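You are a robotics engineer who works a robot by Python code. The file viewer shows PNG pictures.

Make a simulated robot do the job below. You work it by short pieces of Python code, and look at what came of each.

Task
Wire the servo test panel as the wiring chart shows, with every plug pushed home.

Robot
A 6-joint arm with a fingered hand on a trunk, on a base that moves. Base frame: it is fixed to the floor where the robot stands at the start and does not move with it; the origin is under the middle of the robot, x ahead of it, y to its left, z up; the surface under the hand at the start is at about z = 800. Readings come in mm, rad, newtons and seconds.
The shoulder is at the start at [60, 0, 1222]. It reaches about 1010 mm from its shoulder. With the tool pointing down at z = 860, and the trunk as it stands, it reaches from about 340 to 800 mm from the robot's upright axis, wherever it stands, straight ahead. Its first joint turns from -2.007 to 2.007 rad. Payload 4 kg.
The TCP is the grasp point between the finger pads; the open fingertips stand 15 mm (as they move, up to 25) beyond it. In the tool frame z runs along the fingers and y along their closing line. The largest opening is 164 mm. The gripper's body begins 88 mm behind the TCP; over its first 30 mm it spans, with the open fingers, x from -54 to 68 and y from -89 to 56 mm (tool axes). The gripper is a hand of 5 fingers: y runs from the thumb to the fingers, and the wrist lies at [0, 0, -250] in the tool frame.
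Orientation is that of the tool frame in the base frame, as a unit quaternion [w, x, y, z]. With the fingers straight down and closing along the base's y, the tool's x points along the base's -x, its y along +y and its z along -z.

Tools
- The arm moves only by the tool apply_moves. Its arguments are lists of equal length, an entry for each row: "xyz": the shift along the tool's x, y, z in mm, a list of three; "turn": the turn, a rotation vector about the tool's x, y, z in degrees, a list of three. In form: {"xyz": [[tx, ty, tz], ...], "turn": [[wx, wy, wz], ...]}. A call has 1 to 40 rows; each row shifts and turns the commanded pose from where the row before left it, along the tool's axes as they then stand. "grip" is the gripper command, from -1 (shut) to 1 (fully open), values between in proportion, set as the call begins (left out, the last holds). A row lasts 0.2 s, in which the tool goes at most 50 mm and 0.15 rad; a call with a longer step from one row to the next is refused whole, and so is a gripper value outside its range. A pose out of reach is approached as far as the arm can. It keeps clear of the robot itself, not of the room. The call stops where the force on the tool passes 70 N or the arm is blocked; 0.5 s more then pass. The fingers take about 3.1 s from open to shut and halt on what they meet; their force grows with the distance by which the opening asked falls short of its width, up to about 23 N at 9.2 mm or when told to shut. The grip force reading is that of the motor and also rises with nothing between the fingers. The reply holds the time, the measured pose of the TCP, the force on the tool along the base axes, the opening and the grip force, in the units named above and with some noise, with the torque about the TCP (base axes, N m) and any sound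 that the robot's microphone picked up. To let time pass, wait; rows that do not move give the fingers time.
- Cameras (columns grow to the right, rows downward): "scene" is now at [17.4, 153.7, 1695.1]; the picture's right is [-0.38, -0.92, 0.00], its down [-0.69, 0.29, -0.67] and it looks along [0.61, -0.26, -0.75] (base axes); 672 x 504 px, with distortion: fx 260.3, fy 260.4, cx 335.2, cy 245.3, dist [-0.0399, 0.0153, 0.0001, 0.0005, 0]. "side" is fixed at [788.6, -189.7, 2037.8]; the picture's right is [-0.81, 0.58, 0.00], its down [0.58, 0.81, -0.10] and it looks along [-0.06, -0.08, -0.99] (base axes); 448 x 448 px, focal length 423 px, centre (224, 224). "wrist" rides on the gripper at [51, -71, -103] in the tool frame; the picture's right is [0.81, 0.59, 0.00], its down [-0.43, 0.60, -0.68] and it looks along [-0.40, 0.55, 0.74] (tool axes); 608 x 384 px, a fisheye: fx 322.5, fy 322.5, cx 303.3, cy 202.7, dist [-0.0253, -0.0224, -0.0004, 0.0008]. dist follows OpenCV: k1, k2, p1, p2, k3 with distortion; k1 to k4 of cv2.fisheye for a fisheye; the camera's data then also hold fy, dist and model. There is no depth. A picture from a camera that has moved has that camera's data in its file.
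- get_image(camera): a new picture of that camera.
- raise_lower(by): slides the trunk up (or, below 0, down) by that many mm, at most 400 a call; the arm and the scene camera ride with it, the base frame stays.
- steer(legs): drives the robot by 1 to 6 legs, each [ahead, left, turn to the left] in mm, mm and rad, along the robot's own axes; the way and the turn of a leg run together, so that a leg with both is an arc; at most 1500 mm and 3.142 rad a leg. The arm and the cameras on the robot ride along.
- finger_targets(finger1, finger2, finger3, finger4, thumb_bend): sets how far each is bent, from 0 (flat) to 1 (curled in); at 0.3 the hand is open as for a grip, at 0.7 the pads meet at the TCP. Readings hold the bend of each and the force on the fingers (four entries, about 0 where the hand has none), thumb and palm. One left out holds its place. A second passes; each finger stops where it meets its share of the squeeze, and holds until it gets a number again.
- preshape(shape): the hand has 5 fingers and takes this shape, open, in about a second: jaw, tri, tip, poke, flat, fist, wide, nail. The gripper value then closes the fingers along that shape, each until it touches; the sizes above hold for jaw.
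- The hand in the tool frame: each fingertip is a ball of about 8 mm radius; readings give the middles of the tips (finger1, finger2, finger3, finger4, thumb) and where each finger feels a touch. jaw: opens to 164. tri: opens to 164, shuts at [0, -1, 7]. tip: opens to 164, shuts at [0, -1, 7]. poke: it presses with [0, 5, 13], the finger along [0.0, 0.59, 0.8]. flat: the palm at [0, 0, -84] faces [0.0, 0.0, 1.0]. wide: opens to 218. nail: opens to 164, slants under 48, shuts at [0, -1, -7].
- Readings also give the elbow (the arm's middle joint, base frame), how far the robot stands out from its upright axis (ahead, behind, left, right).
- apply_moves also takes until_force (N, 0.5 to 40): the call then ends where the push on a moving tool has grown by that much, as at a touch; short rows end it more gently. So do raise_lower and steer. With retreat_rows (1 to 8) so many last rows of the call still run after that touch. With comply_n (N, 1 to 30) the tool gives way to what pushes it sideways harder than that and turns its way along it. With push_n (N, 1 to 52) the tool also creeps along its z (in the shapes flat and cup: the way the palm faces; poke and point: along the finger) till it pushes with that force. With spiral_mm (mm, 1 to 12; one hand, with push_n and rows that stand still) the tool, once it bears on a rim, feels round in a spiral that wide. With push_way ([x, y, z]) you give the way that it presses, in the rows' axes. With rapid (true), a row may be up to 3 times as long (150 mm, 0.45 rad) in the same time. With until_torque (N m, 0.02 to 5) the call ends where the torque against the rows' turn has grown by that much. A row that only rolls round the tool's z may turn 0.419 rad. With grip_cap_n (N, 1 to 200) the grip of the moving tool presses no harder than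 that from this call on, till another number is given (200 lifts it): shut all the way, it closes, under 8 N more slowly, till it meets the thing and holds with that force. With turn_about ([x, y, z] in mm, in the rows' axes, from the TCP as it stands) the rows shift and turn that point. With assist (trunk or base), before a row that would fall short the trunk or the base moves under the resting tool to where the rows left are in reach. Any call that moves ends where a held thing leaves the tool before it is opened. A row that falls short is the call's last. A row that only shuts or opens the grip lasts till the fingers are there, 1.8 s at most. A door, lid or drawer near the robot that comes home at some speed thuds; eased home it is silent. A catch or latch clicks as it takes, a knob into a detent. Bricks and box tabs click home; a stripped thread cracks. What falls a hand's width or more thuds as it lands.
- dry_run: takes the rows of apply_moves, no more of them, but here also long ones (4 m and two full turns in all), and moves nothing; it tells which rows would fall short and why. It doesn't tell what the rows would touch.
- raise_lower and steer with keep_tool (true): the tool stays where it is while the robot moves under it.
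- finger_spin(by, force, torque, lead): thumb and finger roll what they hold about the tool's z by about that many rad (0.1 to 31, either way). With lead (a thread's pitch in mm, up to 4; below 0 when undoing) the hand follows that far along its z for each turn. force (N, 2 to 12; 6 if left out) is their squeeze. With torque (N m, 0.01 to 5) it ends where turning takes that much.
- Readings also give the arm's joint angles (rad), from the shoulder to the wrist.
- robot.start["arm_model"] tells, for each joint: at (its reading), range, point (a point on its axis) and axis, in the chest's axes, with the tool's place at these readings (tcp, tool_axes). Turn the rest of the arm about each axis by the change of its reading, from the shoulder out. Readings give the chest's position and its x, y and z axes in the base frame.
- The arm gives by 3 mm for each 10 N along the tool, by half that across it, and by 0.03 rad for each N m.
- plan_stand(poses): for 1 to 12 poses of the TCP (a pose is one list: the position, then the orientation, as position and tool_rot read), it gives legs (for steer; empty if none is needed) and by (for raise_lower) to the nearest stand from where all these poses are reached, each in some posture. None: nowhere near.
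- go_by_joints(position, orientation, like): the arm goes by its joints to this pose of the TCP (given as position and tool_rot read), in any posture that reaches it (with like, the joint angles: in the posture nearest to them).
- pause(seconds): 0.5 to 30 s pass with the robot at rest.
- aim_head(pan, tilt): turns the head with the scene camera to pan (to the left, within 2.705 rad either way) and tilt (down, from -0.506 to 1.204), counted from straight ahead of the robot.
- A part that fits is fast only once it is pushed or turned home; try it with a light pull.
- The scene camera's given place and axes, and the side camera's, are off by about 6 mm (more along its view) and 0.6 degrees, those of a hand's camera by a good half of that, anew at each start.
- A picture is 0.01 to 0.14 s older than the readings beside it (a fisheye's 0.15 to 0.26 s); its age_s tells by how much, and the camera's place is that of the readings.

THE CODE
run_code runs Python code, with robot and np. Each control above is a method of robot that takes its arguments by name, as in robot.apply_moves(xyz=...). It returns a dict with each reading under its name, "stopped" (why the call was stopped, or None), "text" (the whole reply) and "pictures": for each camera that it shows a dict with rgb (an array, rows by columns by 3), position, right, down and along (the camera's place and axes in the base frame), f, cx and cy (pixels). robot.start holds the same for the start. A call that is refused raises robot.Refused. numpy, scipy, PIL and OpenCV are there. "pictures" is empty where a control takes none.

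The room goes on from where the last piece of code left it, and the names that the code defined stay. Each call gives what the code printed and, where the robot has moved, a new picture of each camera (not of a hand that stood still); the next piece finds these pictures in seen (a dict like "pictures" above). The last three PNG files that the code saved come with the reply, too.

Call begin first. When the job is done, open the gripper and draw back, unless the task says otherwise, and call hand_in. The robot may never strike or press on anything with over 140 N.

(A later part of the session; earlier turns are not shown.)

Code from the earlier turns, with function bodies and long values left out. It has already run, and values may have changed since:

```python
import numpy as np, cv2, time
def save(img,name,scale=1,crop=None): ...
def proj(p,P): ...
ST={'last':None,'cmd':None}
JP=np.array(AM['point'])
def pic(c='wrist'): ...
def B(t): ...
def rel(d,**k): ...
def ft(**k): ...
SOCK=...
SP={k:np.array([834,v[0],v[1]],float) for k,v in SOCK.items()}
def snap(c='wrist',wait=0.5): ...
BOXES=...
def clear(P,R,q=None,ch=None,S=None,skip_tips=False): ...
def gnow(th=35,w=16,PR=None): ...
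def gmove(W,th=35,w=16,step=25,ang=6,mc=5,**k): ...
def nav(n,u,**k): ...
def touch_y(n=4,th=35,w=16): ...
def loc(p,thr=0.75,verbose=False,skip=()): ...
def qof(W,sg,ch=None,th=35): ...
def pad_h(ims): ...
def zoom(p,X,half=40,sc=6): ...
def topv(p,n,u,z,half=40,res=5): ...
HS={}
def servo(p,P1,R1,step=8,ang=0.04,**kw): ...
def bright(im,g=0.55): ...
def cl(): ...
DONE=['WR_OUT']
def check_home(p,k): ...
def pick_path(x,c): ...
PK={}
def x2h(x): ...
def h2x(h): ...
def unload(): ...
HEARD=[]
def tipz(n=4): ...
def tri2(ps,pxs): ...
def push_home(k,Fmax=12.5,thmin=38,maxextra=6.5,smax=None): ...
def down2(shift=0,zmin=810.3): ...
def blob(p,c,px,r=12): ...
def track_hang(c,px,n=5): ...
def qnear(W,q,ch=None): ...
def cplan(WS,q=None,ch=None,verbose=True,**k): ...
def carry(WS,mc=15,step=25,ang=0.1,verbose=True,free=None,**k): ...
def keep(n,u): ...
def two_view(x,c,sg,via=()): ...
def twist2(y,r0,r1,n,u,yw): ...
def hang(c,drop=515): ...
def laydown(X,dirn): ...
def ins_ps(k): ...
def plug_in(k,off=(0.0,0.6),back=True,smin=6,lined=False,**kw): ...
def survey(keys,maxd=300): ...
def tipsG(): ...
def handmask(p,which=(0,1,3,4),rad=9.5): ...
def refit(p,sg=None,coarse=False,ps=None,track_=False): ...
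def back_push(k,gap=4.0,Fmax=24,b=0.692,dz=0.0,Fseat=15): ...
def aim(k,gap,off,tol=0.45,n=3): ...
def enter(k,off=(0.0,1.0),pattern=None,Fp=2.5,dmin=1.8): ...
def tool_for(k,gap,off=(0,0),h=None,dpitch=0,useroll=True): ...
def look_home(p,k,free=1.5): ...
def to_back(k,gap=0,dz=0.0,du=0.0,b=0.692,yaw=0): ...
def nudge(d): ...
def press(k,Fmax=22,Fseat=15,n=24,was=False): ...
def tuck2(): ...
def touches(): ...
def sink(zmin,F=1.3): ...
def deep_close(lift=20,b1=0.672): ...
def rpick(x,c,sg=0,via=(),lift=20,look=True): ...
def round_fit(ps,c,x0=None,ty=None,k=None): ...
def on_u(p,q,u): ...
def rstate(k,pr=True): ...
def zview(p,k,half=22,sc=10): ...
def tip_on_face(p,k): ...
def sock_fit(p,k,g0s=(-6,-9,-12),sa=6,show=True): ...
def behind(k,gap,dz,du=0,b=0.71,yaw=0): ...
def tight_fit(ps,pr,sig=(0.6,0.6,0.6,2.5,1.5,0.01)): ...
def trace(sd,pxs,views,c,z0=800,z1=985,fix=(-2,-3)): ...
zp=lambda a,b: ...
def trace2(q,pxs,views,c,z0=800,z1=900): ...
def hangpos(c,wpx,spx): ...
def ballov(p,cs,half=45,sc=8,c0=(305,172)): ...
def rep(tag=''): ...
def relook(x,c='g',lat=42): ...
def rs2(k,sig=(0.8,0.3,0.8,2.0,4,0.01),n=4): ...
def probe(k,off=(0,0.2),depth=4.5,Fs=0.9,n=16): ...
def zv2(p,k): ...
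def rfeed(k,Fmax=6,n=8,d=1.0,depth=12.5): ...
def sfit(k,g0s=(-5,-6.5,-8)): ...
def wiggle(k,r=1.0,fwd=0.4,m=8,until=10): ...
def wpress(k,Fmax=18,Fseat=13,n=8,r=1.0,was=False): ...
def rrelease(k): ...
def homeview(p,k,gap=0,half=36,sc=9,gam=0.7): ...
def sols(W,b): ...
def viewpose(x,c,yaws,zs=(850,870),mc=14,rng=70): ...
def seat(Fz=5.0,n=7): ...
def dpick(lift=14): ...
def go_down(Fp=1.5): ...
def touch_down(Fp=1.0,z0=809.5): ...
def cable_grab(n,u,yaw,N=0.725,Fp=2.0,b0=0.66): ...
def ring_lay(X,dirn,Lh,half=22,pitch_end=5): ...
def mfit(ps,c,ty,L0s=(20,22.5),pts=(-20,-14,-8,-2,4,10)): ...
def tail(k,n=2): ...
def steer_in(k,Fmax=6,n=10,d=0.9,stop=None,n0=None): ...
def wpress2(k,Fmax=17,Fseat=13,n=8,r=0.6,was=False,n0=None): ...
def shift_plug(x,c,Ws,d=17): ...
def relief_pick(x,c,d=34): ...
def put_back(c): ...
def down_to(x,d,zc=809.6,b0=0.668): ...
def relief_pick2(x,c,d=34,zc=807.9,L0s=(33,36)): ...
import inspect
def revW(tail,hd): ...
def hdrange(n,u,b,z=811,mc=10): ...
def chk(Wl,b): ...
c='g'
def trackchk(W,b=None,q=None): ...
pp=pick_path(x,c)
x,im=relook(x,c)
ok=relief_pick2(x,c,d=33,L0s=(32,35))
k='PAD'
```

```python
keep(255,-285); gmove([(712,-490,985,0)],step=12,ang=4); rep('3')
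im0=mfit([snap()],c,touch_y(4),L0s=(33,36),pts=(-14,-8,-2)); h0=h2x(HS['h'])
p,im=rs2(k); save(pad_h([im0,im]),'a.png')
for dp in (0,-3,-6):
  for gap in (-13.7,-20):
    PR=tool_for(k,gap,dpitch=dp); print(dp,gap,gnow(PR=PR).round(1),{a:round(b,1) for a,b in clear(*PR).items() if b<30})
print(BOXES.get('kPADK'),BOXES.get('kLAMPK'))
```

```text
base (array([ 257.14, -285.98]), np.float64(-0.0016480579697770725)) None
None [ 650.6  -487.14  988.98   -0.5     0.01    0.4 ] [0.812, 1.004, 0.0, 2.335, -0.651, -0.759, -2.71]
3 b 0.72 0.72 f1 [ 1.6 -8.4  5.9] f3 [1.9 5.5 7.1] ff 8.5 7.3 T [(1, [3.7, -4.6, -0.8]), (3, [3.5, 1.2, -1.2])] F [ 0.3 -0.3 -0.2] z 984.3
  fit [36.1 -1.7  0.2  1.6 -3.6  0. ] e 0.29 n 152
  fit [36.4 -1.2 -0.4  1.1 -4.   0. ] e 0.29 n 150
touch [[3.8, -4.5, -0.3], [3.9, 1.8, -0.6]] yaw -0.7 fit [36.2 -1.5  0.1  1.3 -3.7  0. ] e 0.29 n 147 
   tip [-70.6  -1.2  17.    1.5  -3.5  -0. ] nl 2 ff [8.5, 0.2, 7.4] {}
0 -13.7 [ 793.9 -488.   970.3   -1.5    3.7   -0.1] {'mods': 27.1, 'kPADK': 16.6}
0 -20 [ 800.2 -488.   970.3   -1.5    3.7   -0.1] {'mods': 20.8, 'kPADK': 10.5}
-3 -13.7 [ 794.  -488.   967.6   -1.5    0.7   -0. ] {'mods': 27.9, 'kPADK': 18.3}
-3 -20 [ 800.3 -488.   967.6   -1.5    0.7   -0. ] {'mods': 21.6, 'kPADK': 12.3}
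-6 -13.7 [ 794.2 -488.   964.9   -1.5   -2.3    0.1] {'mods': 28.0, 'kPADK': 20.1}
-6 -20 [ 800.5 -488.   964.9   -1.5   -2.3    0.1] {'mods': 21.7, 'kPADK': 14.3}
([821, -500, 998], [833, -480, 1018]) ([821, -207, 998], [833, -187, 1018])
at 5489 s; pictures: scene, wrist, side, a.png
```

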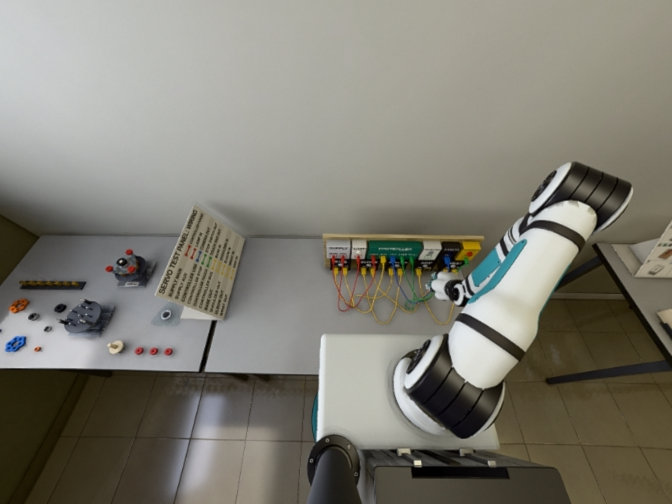

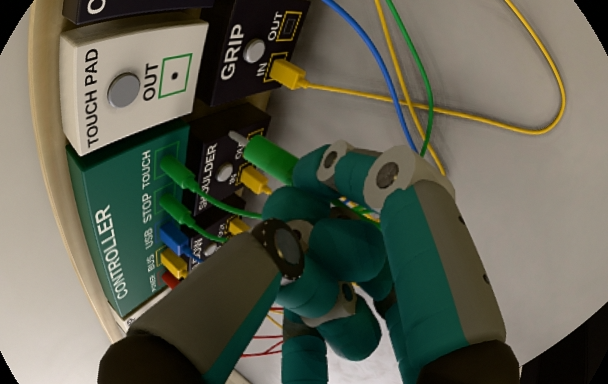

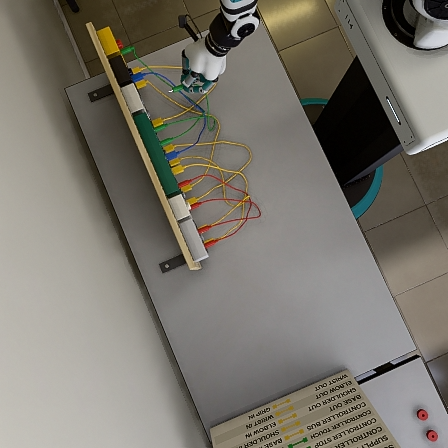

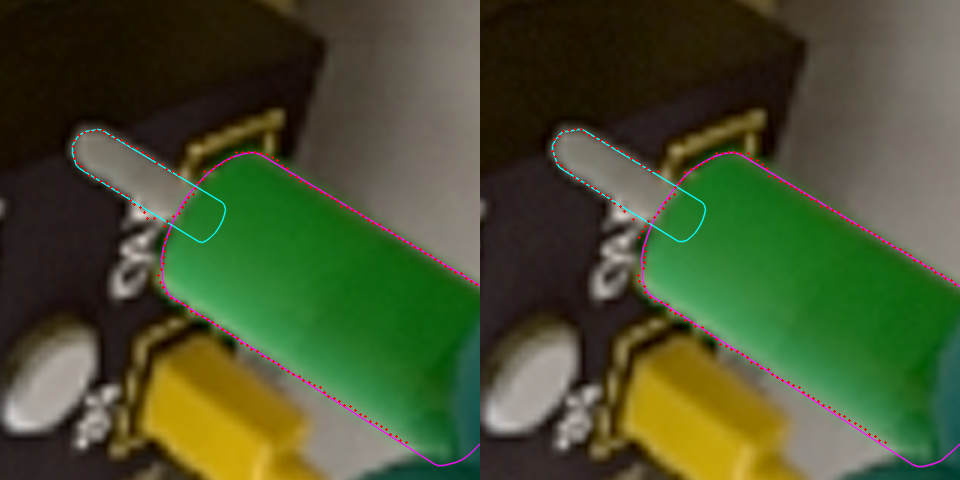

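```python
servo(p,*tool_for(k,30)); p,im=rs2(k); h1=h2x(HS['h']); servo(p,*tool_for(k,18)); p,im2=rs2(k); h2=h2x(HS['h']); save(pad_h([im,im2]),'b.png')
HS['h']=x2h((h0+h1+h2)/3); p['h']=HS['h']; print(h2x(HS['h']))
servo(p,*tool_for(k,3.5,(0,0.2))); print(cl())
p=probe(k,depth=6,n=20); save(pad_h([zv2(p,k),bright(zoom(p,(240,145),40,6),.9)]),'a.png')
```

```text
touch [[4.0, -4.9, -0.4], [4.0, 1.4, -0.3]] yaw 0.8 fit [35.9 -1.7  0.2  1.  -4.1 -0. ] e 0.26 n 163 
   tip [-28.6   0.6   1.1  -0.1  -0.8   0.1] nl 2 ff [8.4, 0.0, 7.3] {}
touch [[4.0, -4.9, -0.3], [3.8, 1.8, -0.4]] yaw 1.8 fit [35.8 -1.8  0.3  0.8 -4.3 -0. ] e 0.25 n 160 
   tip [-18.4   0.2  -0.7  -0.2  -0.   -0.4] nl 2 ff [8.6, 0.0, 7.3] {}
[35.93 -1.74  0.22  1.13 -3.99 -0.  ]
{}
  tip [-3.2 -1.5  1.3] nl 1 F [ 0.2  0.2 -0.3] ff 8.5 7.3 [[4.1, -3.8, -0.5], [3.6, 1.7, -0.5]]
  tip [-2.2 -0.5  0. ] nl 1 F [ 0. -0.  0.] ff 8.5 7.3 [[3.1, -4.9, 0.8], [3.8, 1.1, -0.4]]
  tip [-1.1  0.6  0.4] nl 1 F [ 0.2  0.1 -0.2] ff 8.5 7.3 [[4.3, -4.7, 0.0], [3.5, 2.4, -0.2]]
  tip [-1.4  0.2 -0.1] nl 1 F [ 0.3  0.5 -0.2] ff 8.5 7.4 [[4.2, -5.1, -0.4], [3.5, 2.0, -0.1]]
  tip [ 0.5 -0.4 -0.4] nl 0 F [ 0.1  0.3 -0.1] ff 8.4 7.2 [[3.9, -3.9, -0.4], [4.3, 1.5, -0.9]]
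  tip [ 0.5 -0.4 -0.4] nl 0 F [-0.1  0.1 -0.2] ff 8.5 7.3 [[4.0, -4.4, -0.4], [4.2, 1.7, -0.4]]
  tip [ 0.7 -0.  -0.1] nl 1 F [-0.2  0.3 -0.2] ff 8.5 7.4 [[3.8, -4.6, -0.0], [3.9, 1.8, -0.3]]
  tip [ 2.4 -0.1 -0.1] nl 0 F [-0.4  0.4  0.3] ff 8.5 7.4 [[4.3, -4.9, -0.4], [3.6, 1.8, -0.4]]
  tip [ 3.3 -0.2  0.2] nl 0 F [-0.4  0.7  0.3] ff 8.6 7.8 [[2.4, -3.8, -0.2], [5.4, 2.9, -1.2]]
  tip [ 3.9 -0.1  0.5] nl 0 F [-1.4 -0.1  0.1] ff 9.0 8.7 [[3.7, -3.9, 0.0], [4.8, 2.5, -1.4]]
at 5506 s; pictures: scene, wrist, side, b.png, a.png
```

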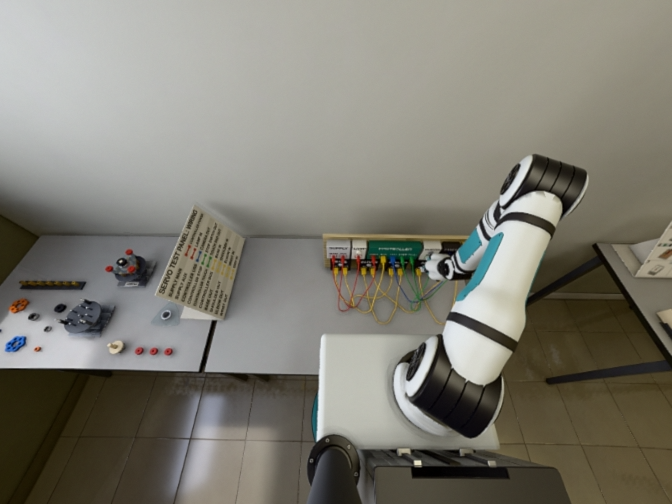

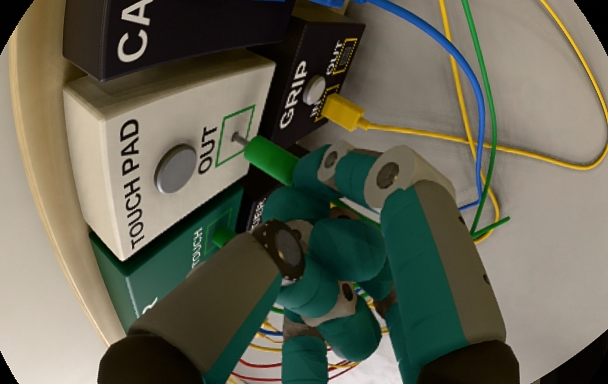

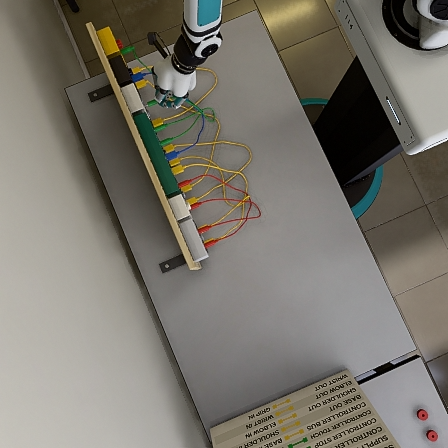

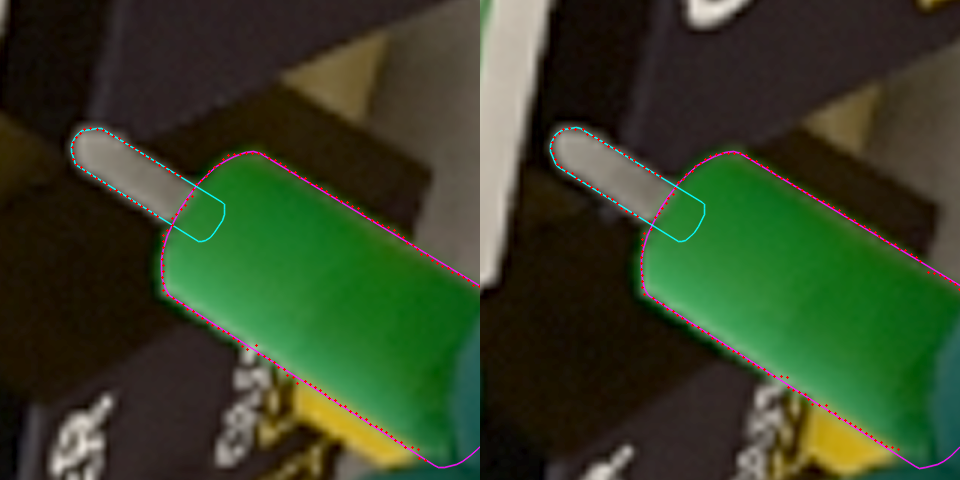

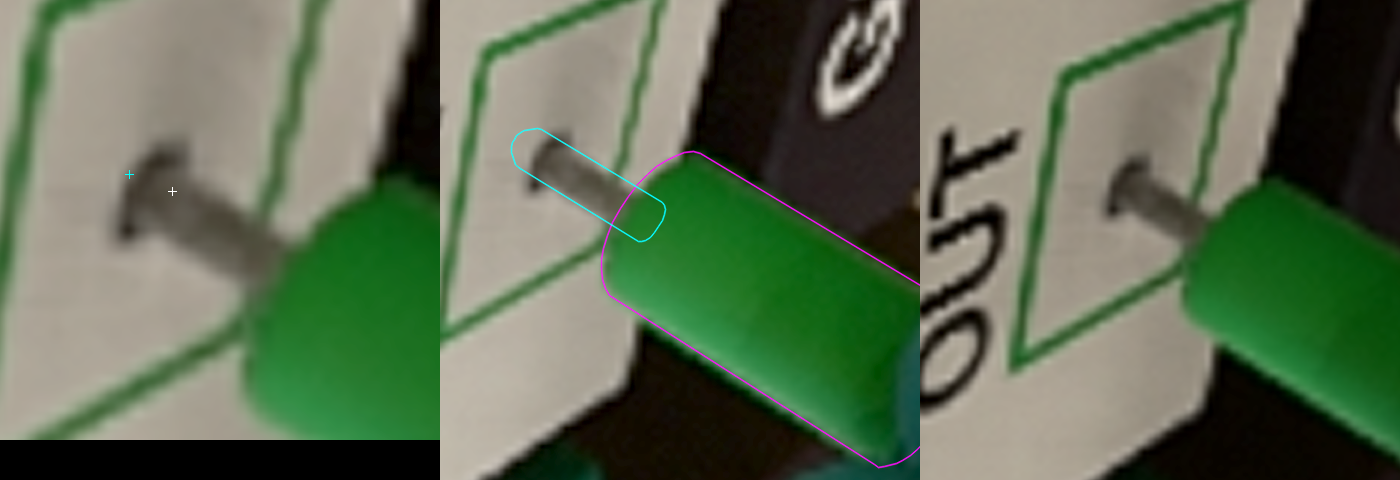

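```python
N0=len(HEARD); p=steer_in(k,Fmax=6,n0=N0,n=14); x_,im=sfit(k,g0s=(-4,-5.5,-7)); save(pad_h([im,bright(zoom(p,(245,145),50,5),.8)]),'a.png')
```

```text
tail [-43.5   1.   -0.3] F [-1.8  0.7  0.1] ff 9.1 0.0 8.6 {'kPADK': 24.9} 
  tail [-41.9   1.3  -0.8] F [-2.1  0.3  0.3] ff 9.7 0.0 9.9 {} 
  tail [-42.4  -0.5  -0.5] F [-0.5  1.   0.3] ff 9.0 0.0 9.7 {} 
  tail [-42.5   0.5   0.6] F [-2.6  0.5  0.5] ff 9.3 0.0 9.3 {'kPADK': 24.1} 
  tail [-41.9  -0.1   0.6] F [-3.3  1.2  0.4] ff 9.5 0.2 9.9 {'kPADK': 24.1} 
  tail [-40.    0.3   0.2] F [-2.1  0.5  0.2] ff 8.7 0.0 9.4 {'kPADK': 22.0} 
  tail [-40.2   0.8   0.4] F [-2.7  0.8 -0.1] ff 8.8 0.0 9.3 {'kPADK': 22.1} 
  tail [-38.5   0.   -0.3] F [-3.6  2.   0.8] ff 9.3 0.1 11.2 {'kPADK': 20.8} 
  tail [-38.   -0.   -0.2] F [-4.1  1.7  0.6] ff 9.1 0.0 11.5 {'kPADK': 20.3} 
  tail [-38.7  -0.6  -1.5] F [-4.3  2.1  0.8] ff 9.1 0.0 12.1 {'kPADK': 21.2} 
  tail [-38.2  -1.1  -0.6] F [-4.5  1.   1. ] ff 9.5 0.0 11.0 {'kPADK': 20.6} 
  tail [-37.8   1.   -0.1] F [-4.9 -0.1  0.4] ff 10.3 0.0 8.9 {'kPADK': 19.1} 
  tail [-37.4   0.3  -0.5] F [-5.8  1.   0.2] ff 10.0 0.1 10.6 {'kPADK': 19.3} 
  tail [-37.7   0.1  -0.9] F [-5.7  0.8  0.5] ff 10.1 0.1 10.6 {'kPADK': 19.3} 
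PAD gap 5.8 off [0.7 0.4] yaw 4.0 pitch 5.2 e 0.25
   G [-39.93   1.96   2.63] nl 0
at 5528 s; pictures: scene, wrist, side, a.png
```

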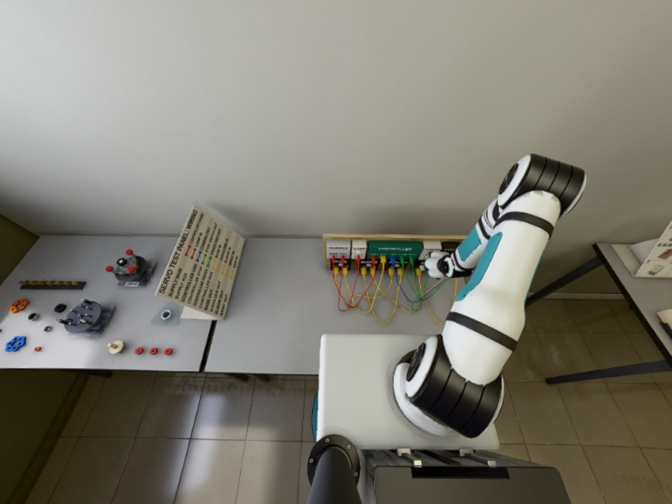

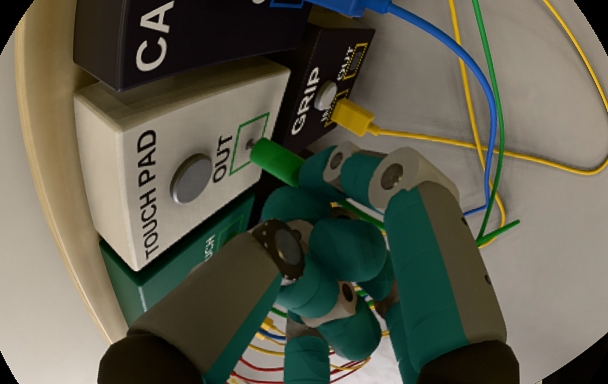

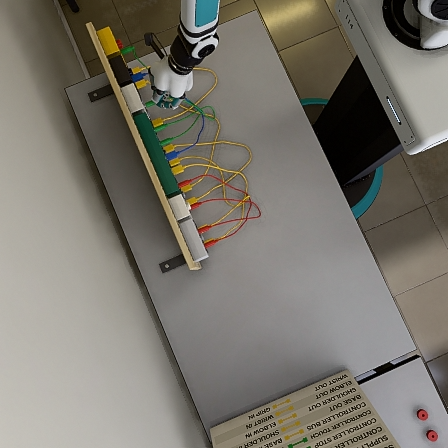

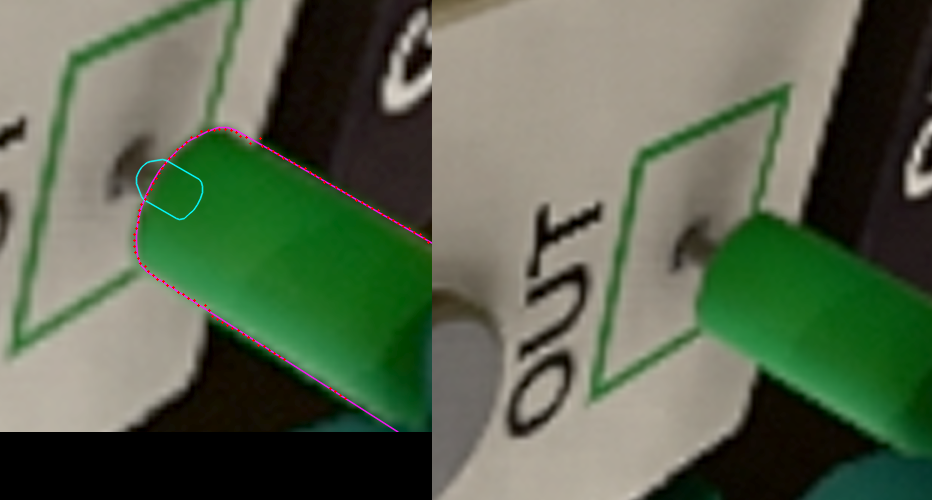

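```python
unload(); ft(finger1=0.66,finger3=0.66); rep('open')
ims=behind(k,1.5,-3.0,b=0.8); rep('regrip'); ft(finger1=0.8,finger3=0.8); rep('firm'); save(pad_h(ims),'a.png'); print(gnow()[:3]-SP[k],cl())
```

```text
open b 0.66 0.66 f1 [  0.5 -15.    1.2] f3 [ 1.3 15.6 -0.3] ff 0.1 0.1 T [] F [-0.4  0.1 -0. ] z 973.1
PAD gap 5.9 off [ 0.1 -0. ] yaw 1.8 pitch 1.6 e 0.20
 b [0.71, 0.82, 0.7, 0.94, 1.0] f3 [1.65 9.01 3.47] f1 [ 1.12 -9.43  3.71] ff [7.0, 0.0, 7.1, 0.1, 0.0]
[(1, 969.9, [2.8, -3.3, 3.8]), (3, 969.9, [1.5, 2.7, 3.9])] [-0.8  0.4 -0.3]
regrip b 0.71 0.7 f1 [ 1.1 -9.4  3.7] f3 [1.6 9.  3.5] ff 6.8 7.1 T [(1, [2.3, -3.0, 3.9]), (3, [1.5, 3.4, 4.7])] F [-1.2  0.5 -0.1] z 966.9
firm b 0.71 0.7 f1 [ 1.1 -9.4  3.7] f3 [1.6 9.  3.5] ff 7.6 8.0 T [(1, [2.4, -2.8, 4.6]), (3, [1.4, 3.5, 4.1])] F [-1.2  0.3 -0.1] z 966.9
[-39.96   0.16  -3.17] {'kPADK': 22.1}
at 5545 s; pictures: scene, wrist, side, a.png
```

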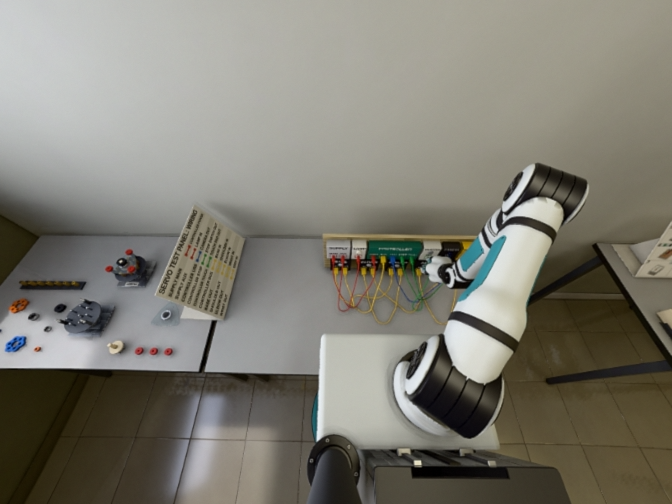

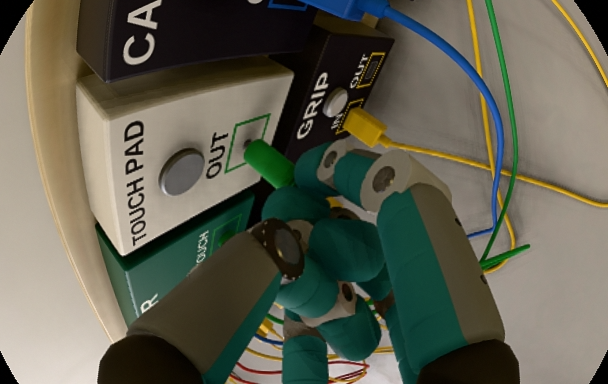

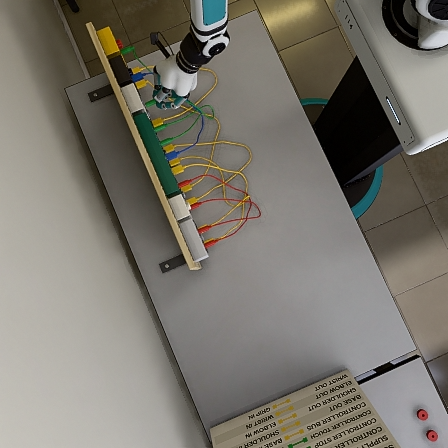

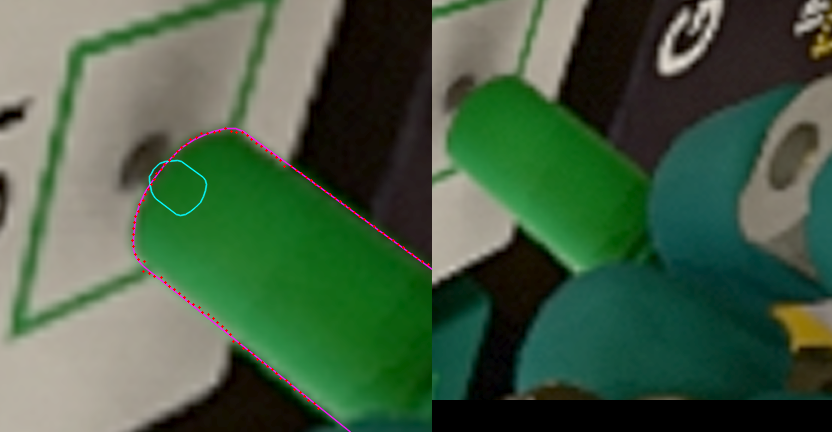

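```python
s=wpress2(k,n=7,n0=N0,Fseat=12.5); print(s,HEARD[N0:])
x_,im=sfit(k,g0s=(-0.5,-2,-5)); save(im,'a.png')
```

```text
G [-39.2   0.1  -2.6] tail [-39.2  -0.4   1.2] F [-3.3 -0.  -0.2] ff 8.1 0.0 8.1 {'kPADK': 21.2}  
  G [-39.2   0.3  -3.4] tail [-38.8   0.2   0.4] F [-5.5 -0.   0.4] ff 8.6 0.0 8.2 {'kPADK': 21.3}  
  G [-37.5  -0.5  -4. ] tail [-38.2  -0.6   0.2] F [-7.   0.1  0.3] ff 8.7 0.0 8.7 {'kPADK': 19.9}  
  G [-36.1   1.3  -3.3] tail [-36.5   2.4   0.5] F [-8.4 -0.1 -0.1] ff 9.5 0.0 9.1 {'kPADK': 18.3}  
  G [-35.8  -1.6  -3.4] tail [-36.1   0.1  -0.2] F [-9.9 -0.   0.2] ff 9.4 0.0 9.6 {'kPADK': 18.0}  
   [5563.2] heard: snap
  G [-32.3  -1.9  -4.2] tail [-32.8  -0.3  -0.9] F [-7.5  0.5  0.3] ff 8.8 0.0 9.2 {'mods': 24.2, 'kPADK': 15.1} * 
  G [-31.9  -1.   -4.7] tail [-31.3  -0.   -0.8] F [-8.2  0.4 -0.1] ff 9.1 0.1 9.8 {'mods': 23.8, 'kPADK': 14.9} * 
True [(5563.2, 'heard: snap')]
PAD gap -0.3 off [ 0.2 -0. ] yaw 0.2 pitch -0.3 e 0.21
   G [-31.61  -0.88  -4.59] nl 1
at 5568 s; pictures: scene, wrist, side, a.png
```

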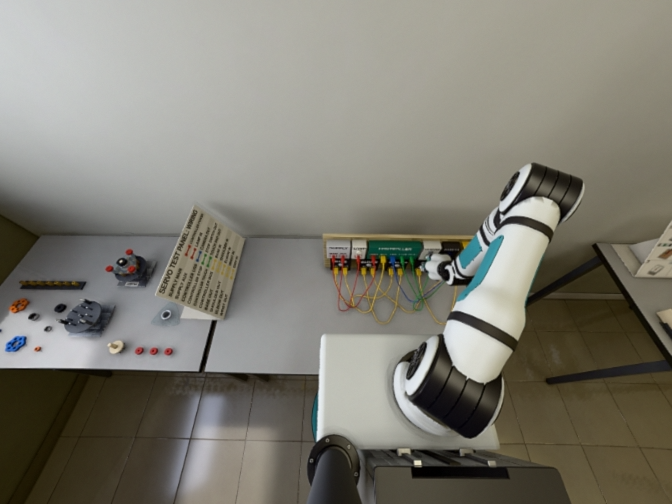

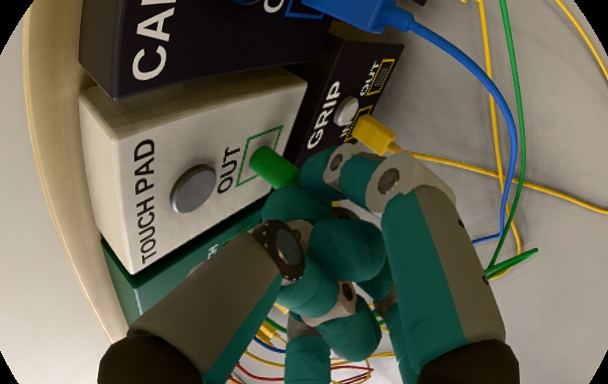

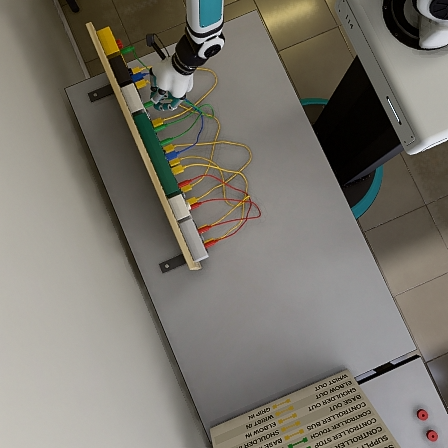

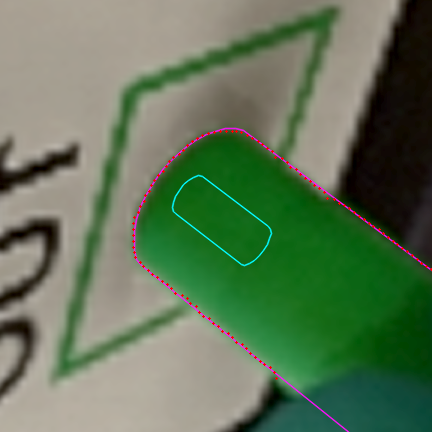

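```python
s=wpress2(k,n=3,n0=N0,Fseat=11.5,r=0.4)
rrelease(k); print(gnow())
ims=survey(['PAD','TOUCH','CAM','GRIP_IN','WR_IN'])
if ims: save(np.hstack(ims),'a.png')
print({k_:SP[k_].round(0).tolist() for k_ in SP}); print(SOCK)
```

```text
G [-31.4  -1.1  -5.1] tail [-30.8   0.   -2.1] F [-10.   -0.1  -0.1] ff 10.3 0.1 9.9 {'mods': 23.3, 'kPADK': 14.6} * 
  G [-29.3  -0.9  -3.3] tail [-30.5  -0.1  -1.6] F [-13.7   0.6   0.4] ff 11.6 0.1 11.9 {'mods': 21.4, 'kPADK': 12.2} * 
[ 739.04 -491.84  995.82   -0.04   -2.87    0.18]
nl 1 ['PAD -0.0 (p-0.7 e0.43)', 'GRIP_IN -0.2 (p0.2 e0.30)']
{'MAIN': [833.0, -93.0, 970.0], 'AUX': [833.0, -133.0, 970.0], 'LAMP': [833.0, -197.0, 970.0], 'POWER': [832.0, -260.0, 970.0], 'BUS': [832.0, -300.0, 970.0], 'USB': [832.0, -340.0, 970.0], 'STOP': [832.0, -380.0, 970.0], 'TOUCH': [832.0, -420.0, 970.0], 'PAD': [832.0, -490.0, 970.0], 'CAM': [831.0, -570.0, 970.0], 'SW': [831.0, -650.0, 970.0], 'BASE_IN': [833.0, -105.0, 860.0], 'BASE_OUT': [833.0, -145.0, 860.0], 'ELB_IN': [833.0, -230.0, 860.0], 'ELB_OUT': [832.0, -270.0, 860.0], 'SH_IN': [832.0, -355.0, 860.0], 'SH_OUT': [832.0, -395.0, 860.0], 'GRIP_IN': [832.0, -480.0, 860.0], 'GRIP_OUT': [832.0, -520.0, 860.0], 'WR_IN': [831.0, -604.0, 860.0], 'WR_OUT': [831.0, -645.0, 860.0]}
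{'MAIN': (-92, 973.5, 'r'), 'AUX': (-132, 973.5, 'r'), 'LAMP': (-196, 973.5, 'r'), 'POWER': (-260, 973.5, 'r'), 'BUS': (-299, 973.5, 'y'), 'USB': (-338.5, 973.5, 'b'), 'STOP': (-379, 973.5, 'g'), 'TOUCH': (-419, 973.5, 'g'), 'PAD': (-488, 973.5, 'g'), 'CAM': (-568, 973, 'b'), 'SW': (-650, 973, 'g'), 'BASE_IN': (-104, 862, 'y'), 'BASE_OUT': (-144, 862, 'y'), 'ELB_IN': (-229.5, 862, 'y'), 'ELB_OUT': (-269.5, 862, 'y'), 'SH_IN': (-353, 862, 'y'), 'SH_OUT': (-393, 862, 'y'), 'GRIP_IN': (-477.5, 862, 'y'), 'GRIP_OUT': (-517.5, 862, 'y'), 'WR_IN': (-604, 861.5, 'y'), 'WR_OUT': (-644, 861.5, 'y')}
at 5590 s; pictures: scene, wrist, side, a.png
```

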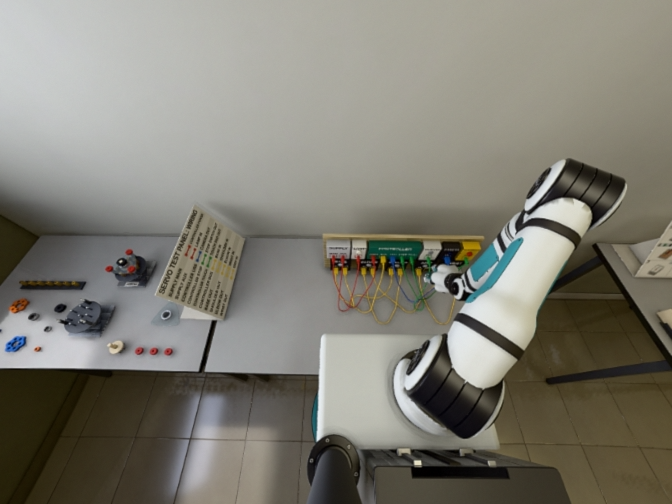

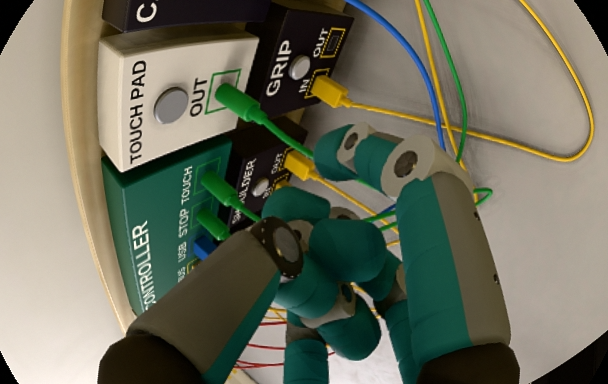

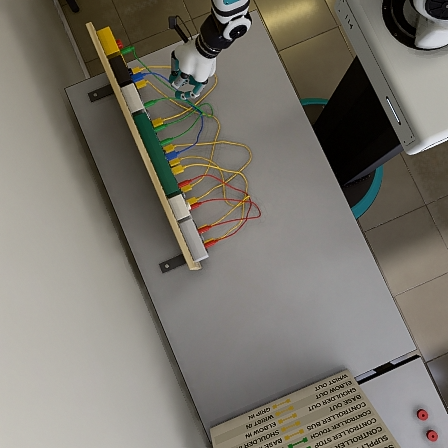

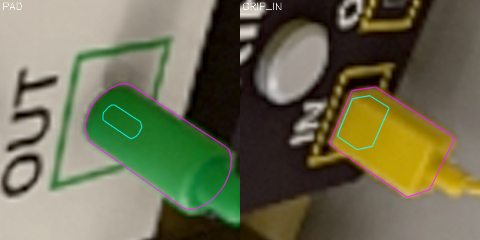

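```python
print(trackchk([(725,-490,1005,0),(725,-640,1005,0)]),trackchk([(725,-490,1005,0),(725,-90,1005,0)]))
ALL=[k_ for k_ in SP if k_!='GRIP_OUT']; RES={}; SH={}
def sv(u,n=725,z=1005,yaw=0):
    gmove([(n,u,z,yaw)],step=20); p=snap(); loc(p,skip=DONE); SH[u]=p
    for k_ in ALL:
        uv=proj(p,B(SP[k_]+[-14,0,0]))[0]; d=np.linalg.norm(p['position']-B(SP[k_]))
        if d>300 or not(25<uv[0]<580 and 30<uv[1]<(165 if uv[0]<290 else 118)): continue
        try:
            x_,e,im=check_home(p,k_); cv2.putText(im,k_,(3,16),0,0.6,(255,255,255)); RES.setdefault(k_,[]).append((round(float(x_[0]),1),round(float(e),2),p['nloc'],cv2.resize(im,(240,240))))
        except Exception as ex: pass
for u in (-530,-570,-610,-640): sv(u)
for k_ in RES: print(k_,[a[:3] for a in RES[k_]])
```

```text
(0.37, {}) (0.17, {})
Traceback (most recent call last):
  File "code397", line 11, in <module>
    for u in (-530,-570,-610,-640): sv(u)
                                    ~~^^^
  File "code397", line 4, in sv
    gmove([(n,u,z,yaw)],step=20); p=snap(); loc(p,skip=DONE); SH[u]=p
    ~~~~~^^^^^^^^^^^^^^^^^^^^^^^
  File "code35", line 5, in gmove
    ps=gpath([g0]+W,th,w,step,ang); qs,m,js=track(ps)
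                                            ~~~~~^^^^
TypeError: unsupported operand type(s) for -: 'float' and 'dict'
at 5590 s; pictures: none, as the robot has not moved
```

```python
import types,linecache,dis
def uses(name):
    out=[]
    for n_,f in list(globals().items()):
        if isinstance(f,types.FunctionType):
            def names(co): 
                s=set(co.co_names)
                for k_ in co.co_consts:
                    if isinstance(k_,types.CodeType): s|=names(k_)
                return s
            if name in names(f.__code__): out.append(n_)
    return out
for nm in ('SH','ALL','RES','sv'): print(nm,uses(nm))
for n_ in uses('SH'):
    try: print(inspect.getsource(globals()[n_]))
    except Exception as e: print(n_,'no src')
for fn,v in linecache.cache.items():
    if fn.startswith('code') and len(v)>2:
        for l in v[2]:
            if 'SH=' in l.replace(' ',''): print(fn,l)
```

```text
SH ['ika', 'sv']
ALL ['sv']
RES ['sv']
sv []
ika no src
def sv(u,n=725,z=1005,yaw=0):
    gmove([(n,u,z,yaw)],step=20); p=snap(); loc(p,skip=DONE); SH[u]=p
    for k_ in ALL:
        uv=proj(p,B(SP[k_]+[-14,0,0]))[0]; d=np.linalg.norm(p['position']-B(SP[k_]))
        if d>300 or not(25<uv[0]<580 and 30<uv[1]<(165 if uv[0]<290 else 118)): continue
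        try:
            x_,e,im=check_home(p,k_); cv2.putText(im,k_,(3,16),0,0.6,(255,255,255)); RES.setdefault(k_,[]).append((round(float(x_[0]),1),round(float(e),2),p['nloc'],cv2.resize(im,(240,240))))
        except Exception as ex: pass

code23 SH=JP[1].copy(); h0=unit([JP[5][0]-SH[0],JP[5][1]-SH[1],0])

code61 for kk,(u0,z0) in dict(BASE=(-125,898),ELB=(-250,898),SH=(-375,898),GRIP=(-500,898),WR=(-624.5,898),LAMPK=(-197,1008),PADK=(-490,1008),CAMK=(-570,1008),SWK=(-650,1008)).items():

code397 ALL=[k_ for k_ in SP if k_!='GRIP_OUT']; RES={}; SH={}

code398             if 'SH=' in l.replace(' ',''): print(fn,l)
at 5590 s; pictures: none, as the robot has not moved
```

```python
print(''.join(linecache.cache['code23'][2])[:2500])
SH=JP[1].copy()
print(SH, np.array(qof(gnow()[:5],-1)).round(3), ST['last']['joint angles'])
```

```text
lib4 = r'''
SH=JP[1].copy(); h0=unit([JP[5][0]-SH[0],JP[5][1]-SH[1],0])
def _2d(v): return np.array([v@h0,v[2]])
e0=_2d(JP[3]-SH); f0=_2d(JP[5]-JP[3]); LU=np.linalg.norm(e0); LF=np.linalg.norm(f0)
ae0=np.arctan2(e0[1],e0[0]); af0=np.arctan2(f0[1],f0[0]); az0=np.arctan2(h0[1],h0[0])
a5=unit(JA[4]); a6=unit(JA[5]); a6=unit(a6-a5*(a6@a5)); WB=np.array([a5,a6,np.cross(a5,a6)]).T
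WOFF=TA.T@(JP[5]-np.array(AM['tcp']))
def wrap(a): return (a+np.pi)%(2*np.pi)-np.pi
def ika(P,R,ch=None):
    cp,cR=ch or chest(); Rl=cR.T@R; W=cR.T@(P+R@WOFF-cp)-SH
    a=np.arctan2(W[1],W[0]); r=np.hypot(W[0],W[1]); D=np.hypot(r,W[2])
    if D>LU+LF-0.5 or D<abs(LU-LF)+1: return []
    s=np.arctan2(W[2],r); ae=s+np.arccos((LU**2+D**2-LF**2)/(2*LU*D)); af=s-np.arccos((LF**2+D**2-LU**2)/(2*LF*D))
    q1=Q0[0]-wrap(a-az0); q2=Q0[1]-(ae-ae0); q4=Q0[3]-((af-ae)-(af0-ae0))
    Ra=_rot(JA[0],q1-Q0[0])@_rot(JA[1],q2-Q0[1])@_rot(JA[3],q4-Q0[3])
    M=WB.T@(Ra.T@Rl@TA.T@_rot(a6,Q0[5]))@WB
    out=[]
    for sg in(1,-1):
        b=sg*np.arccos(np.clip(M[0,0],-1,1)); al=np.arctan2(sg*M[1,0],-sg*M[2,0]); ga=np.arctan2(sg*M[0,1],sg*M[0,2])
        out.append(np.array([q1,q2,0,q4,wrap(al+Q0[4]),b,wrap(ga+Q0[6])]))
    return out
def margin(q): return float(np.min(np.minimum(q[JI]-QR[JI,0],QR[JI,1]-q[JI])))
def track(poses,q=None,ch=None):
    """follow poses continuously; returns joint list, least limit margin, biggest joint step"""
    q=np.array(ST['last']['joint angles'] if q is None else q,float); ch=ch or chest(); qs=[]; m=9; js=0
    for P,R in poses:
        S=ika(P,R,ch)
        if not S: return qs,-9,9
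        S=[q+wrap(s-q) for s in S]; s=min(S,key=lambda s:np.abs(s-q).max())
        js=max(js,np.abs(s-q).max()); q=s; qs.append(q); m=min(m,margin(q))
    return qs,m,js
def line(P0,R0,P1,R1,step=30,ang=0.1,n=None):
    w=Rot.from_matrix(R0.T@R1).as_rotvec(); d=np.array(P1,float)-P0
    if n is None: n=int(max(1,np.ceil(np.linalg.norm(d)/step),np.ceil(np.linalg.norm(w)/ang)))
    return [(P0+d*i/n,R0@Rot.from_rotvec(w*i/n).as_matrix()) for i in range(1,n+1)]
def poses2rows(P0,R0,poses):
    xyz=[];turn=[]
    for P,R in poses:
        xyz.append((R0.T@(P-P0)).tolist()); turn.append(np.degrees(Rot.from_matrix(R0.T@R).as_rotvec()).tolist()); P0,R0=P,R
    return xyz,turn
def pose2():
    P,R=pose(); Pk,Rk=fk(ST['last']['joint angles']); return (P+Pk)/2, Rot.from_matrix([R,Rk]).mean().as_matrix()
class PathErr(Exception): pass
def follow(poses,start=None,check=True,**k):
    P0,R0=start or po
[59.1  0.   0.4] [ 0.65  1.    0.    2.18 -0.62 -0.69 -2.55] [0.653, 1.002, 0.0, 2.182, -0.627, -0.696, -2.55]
at 5590 s; pictures: none, as the robot has not moved
```

```python
SVP={}
def sv(u,n=725,z=1005,yaw=0):
    gmove([(n,u,z,yaw)],step=20); p=snap(); loc(p,skip=DONE); SVP[u]=p
    for k_ in ALL:
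        uv=proj(p,B(SP[k_]+[-14,0,0]))[0]; d=np.linalg.norm(p['position']-B(SP[k_]))
        if d>300 or not(25<uv[0]<580 and 30<uv[1]<(165 if uv[0]<290 else 118)): continue
        try:
            x_,e,im=check_home(p,k_); cv2.putText(im,k_,(3,16),0,0.6,(255,255,255)); RES.setdefault(k_,[]).append((round(float(x_[0]),1),round(float(e),2),p['nloc'],cv2.resize(im,(240,240))))
        except Exception as ex: pass
for u in (-530,-570,-610,-640,-560,-470,-430,-390,-350,-310,-270,-230,-190,-150,-110,-85): sv(u)
ims=[]
for k_ in ALL:
    if k_ in RES: print(k_,[a[:3] for a in RES[k_]]); ims.append(min(RES[k_],key=lambda a:a[1])[3])
    else: print(k_,'not seen'); ims.append(np.zeros((240,240,3),np.uint8))
save(np.vstack([np.hstack(ims[i:i+5]) for i in range(0,20,5)]),'a.png')
```

```text
MAIN [(0.2, 0.22, 0), (-0.2, 0.22, 0), (-0.1, 0.32, 0)]
AUX [(-0.4, 0.39, 0), (0.1, 0.29, 0), (-0.3, 0.34, 0)]
LAMP [(-0.1, 0.45, 0), (-0.1, 0.44, 0)]
POWER [(-0.3, 0.52, 0), (-1.0, 0.84, 0), (0.4, 0.54, 0)]
BUS [(-0.1, 0.52, 0), (-1.2, 0.59, 0), (-0.6, 0.59, 0)]
USB [(-0.3, 0.41, 0), (-0.3, 0.5, 0), (-0.9, 0.47, 0)]
STOP [(-1.6, 0.24, 0), (-1.1, 0.32, 0), (-0.2, 0.41, 0)]
TOUCH [(-1.8, 0.34, 0), (-1.3, 0.26, 0), (-1.1, 0.47, 0)]
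PAD [(-0.3, 0.43, 0), (0.2, 0.42, 0)]
CAM [(-1.4, 0.64, 0), (-1.4, 0.6, 0), (0.8, 0.39, 0)]
SW [(-0.4, 0.46, 0)]
BASE_IN [(-0.6, 0.23, 0)]
BASE_OUT [(-0.7, 0.24, 0)]
ELB_IN [(0.0, 0.48, 0)]
ELB_OUT [(-0.5, 0.47, 0)]
SH_IN [(0.8, 0.43, 0)]
SH_OUT [(0.2, 0.41, 0)]
GRIP_IN [(0.1, 0.26, 0)]
WR_IN [(-0.4, 0.43, 0), (-0.4, 0.44, 0)]
WR_OUT [(-0.4, 0.32, 0), (-0.3, 0.31, 0)]
at 5615 s; pictures: scene, wrist, side, a.png
```

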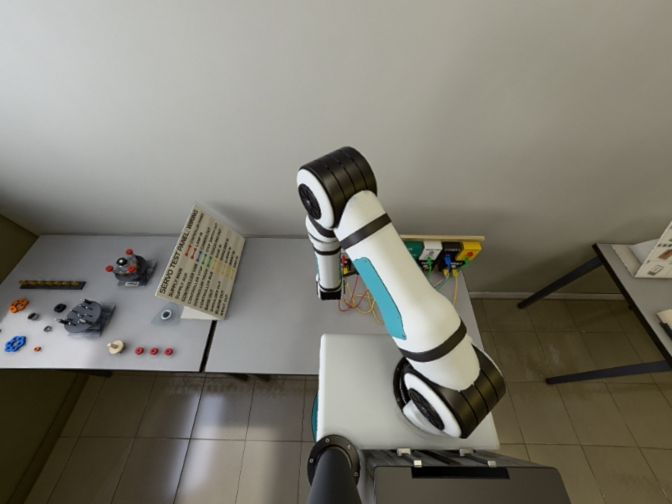

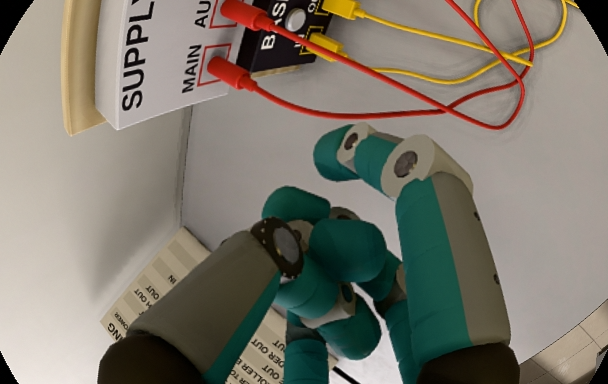

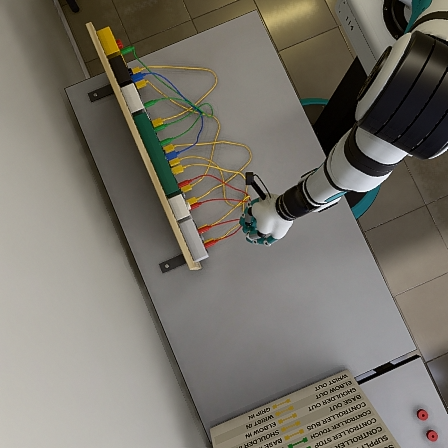

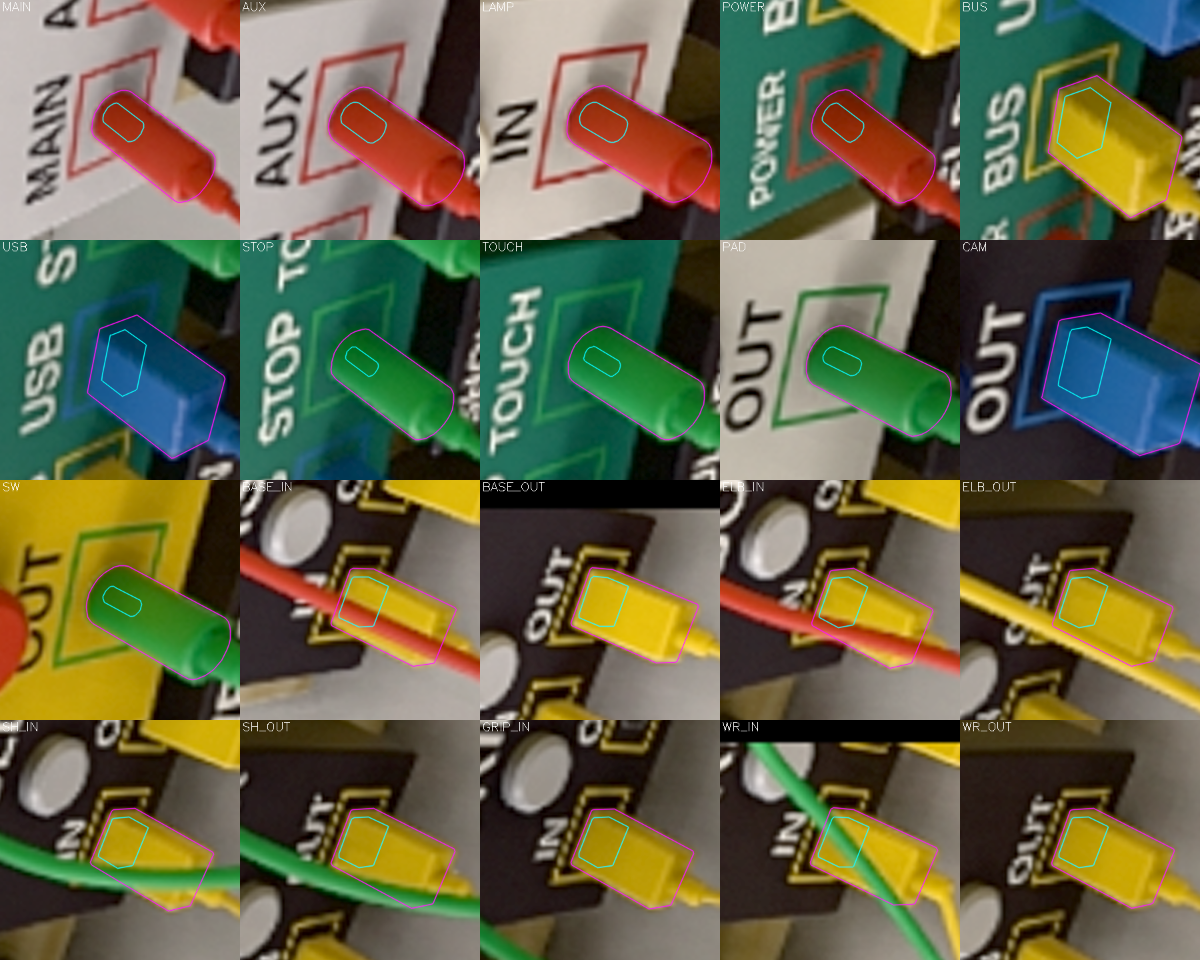

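```python
p0=robot.start['pictures']['side']; ps_=pic('side')
save(pad_h([topv(p0,700,-480,803,half=300,res=1.4),topv(ps_,700,-480,803,half=300,res=1.4)]),'a.png')
q0=robot.start['pictures']['scene']; save(q0['rgb'],'b.png')
```

```text
at 5615 s; pictures: a.png, b.png
```

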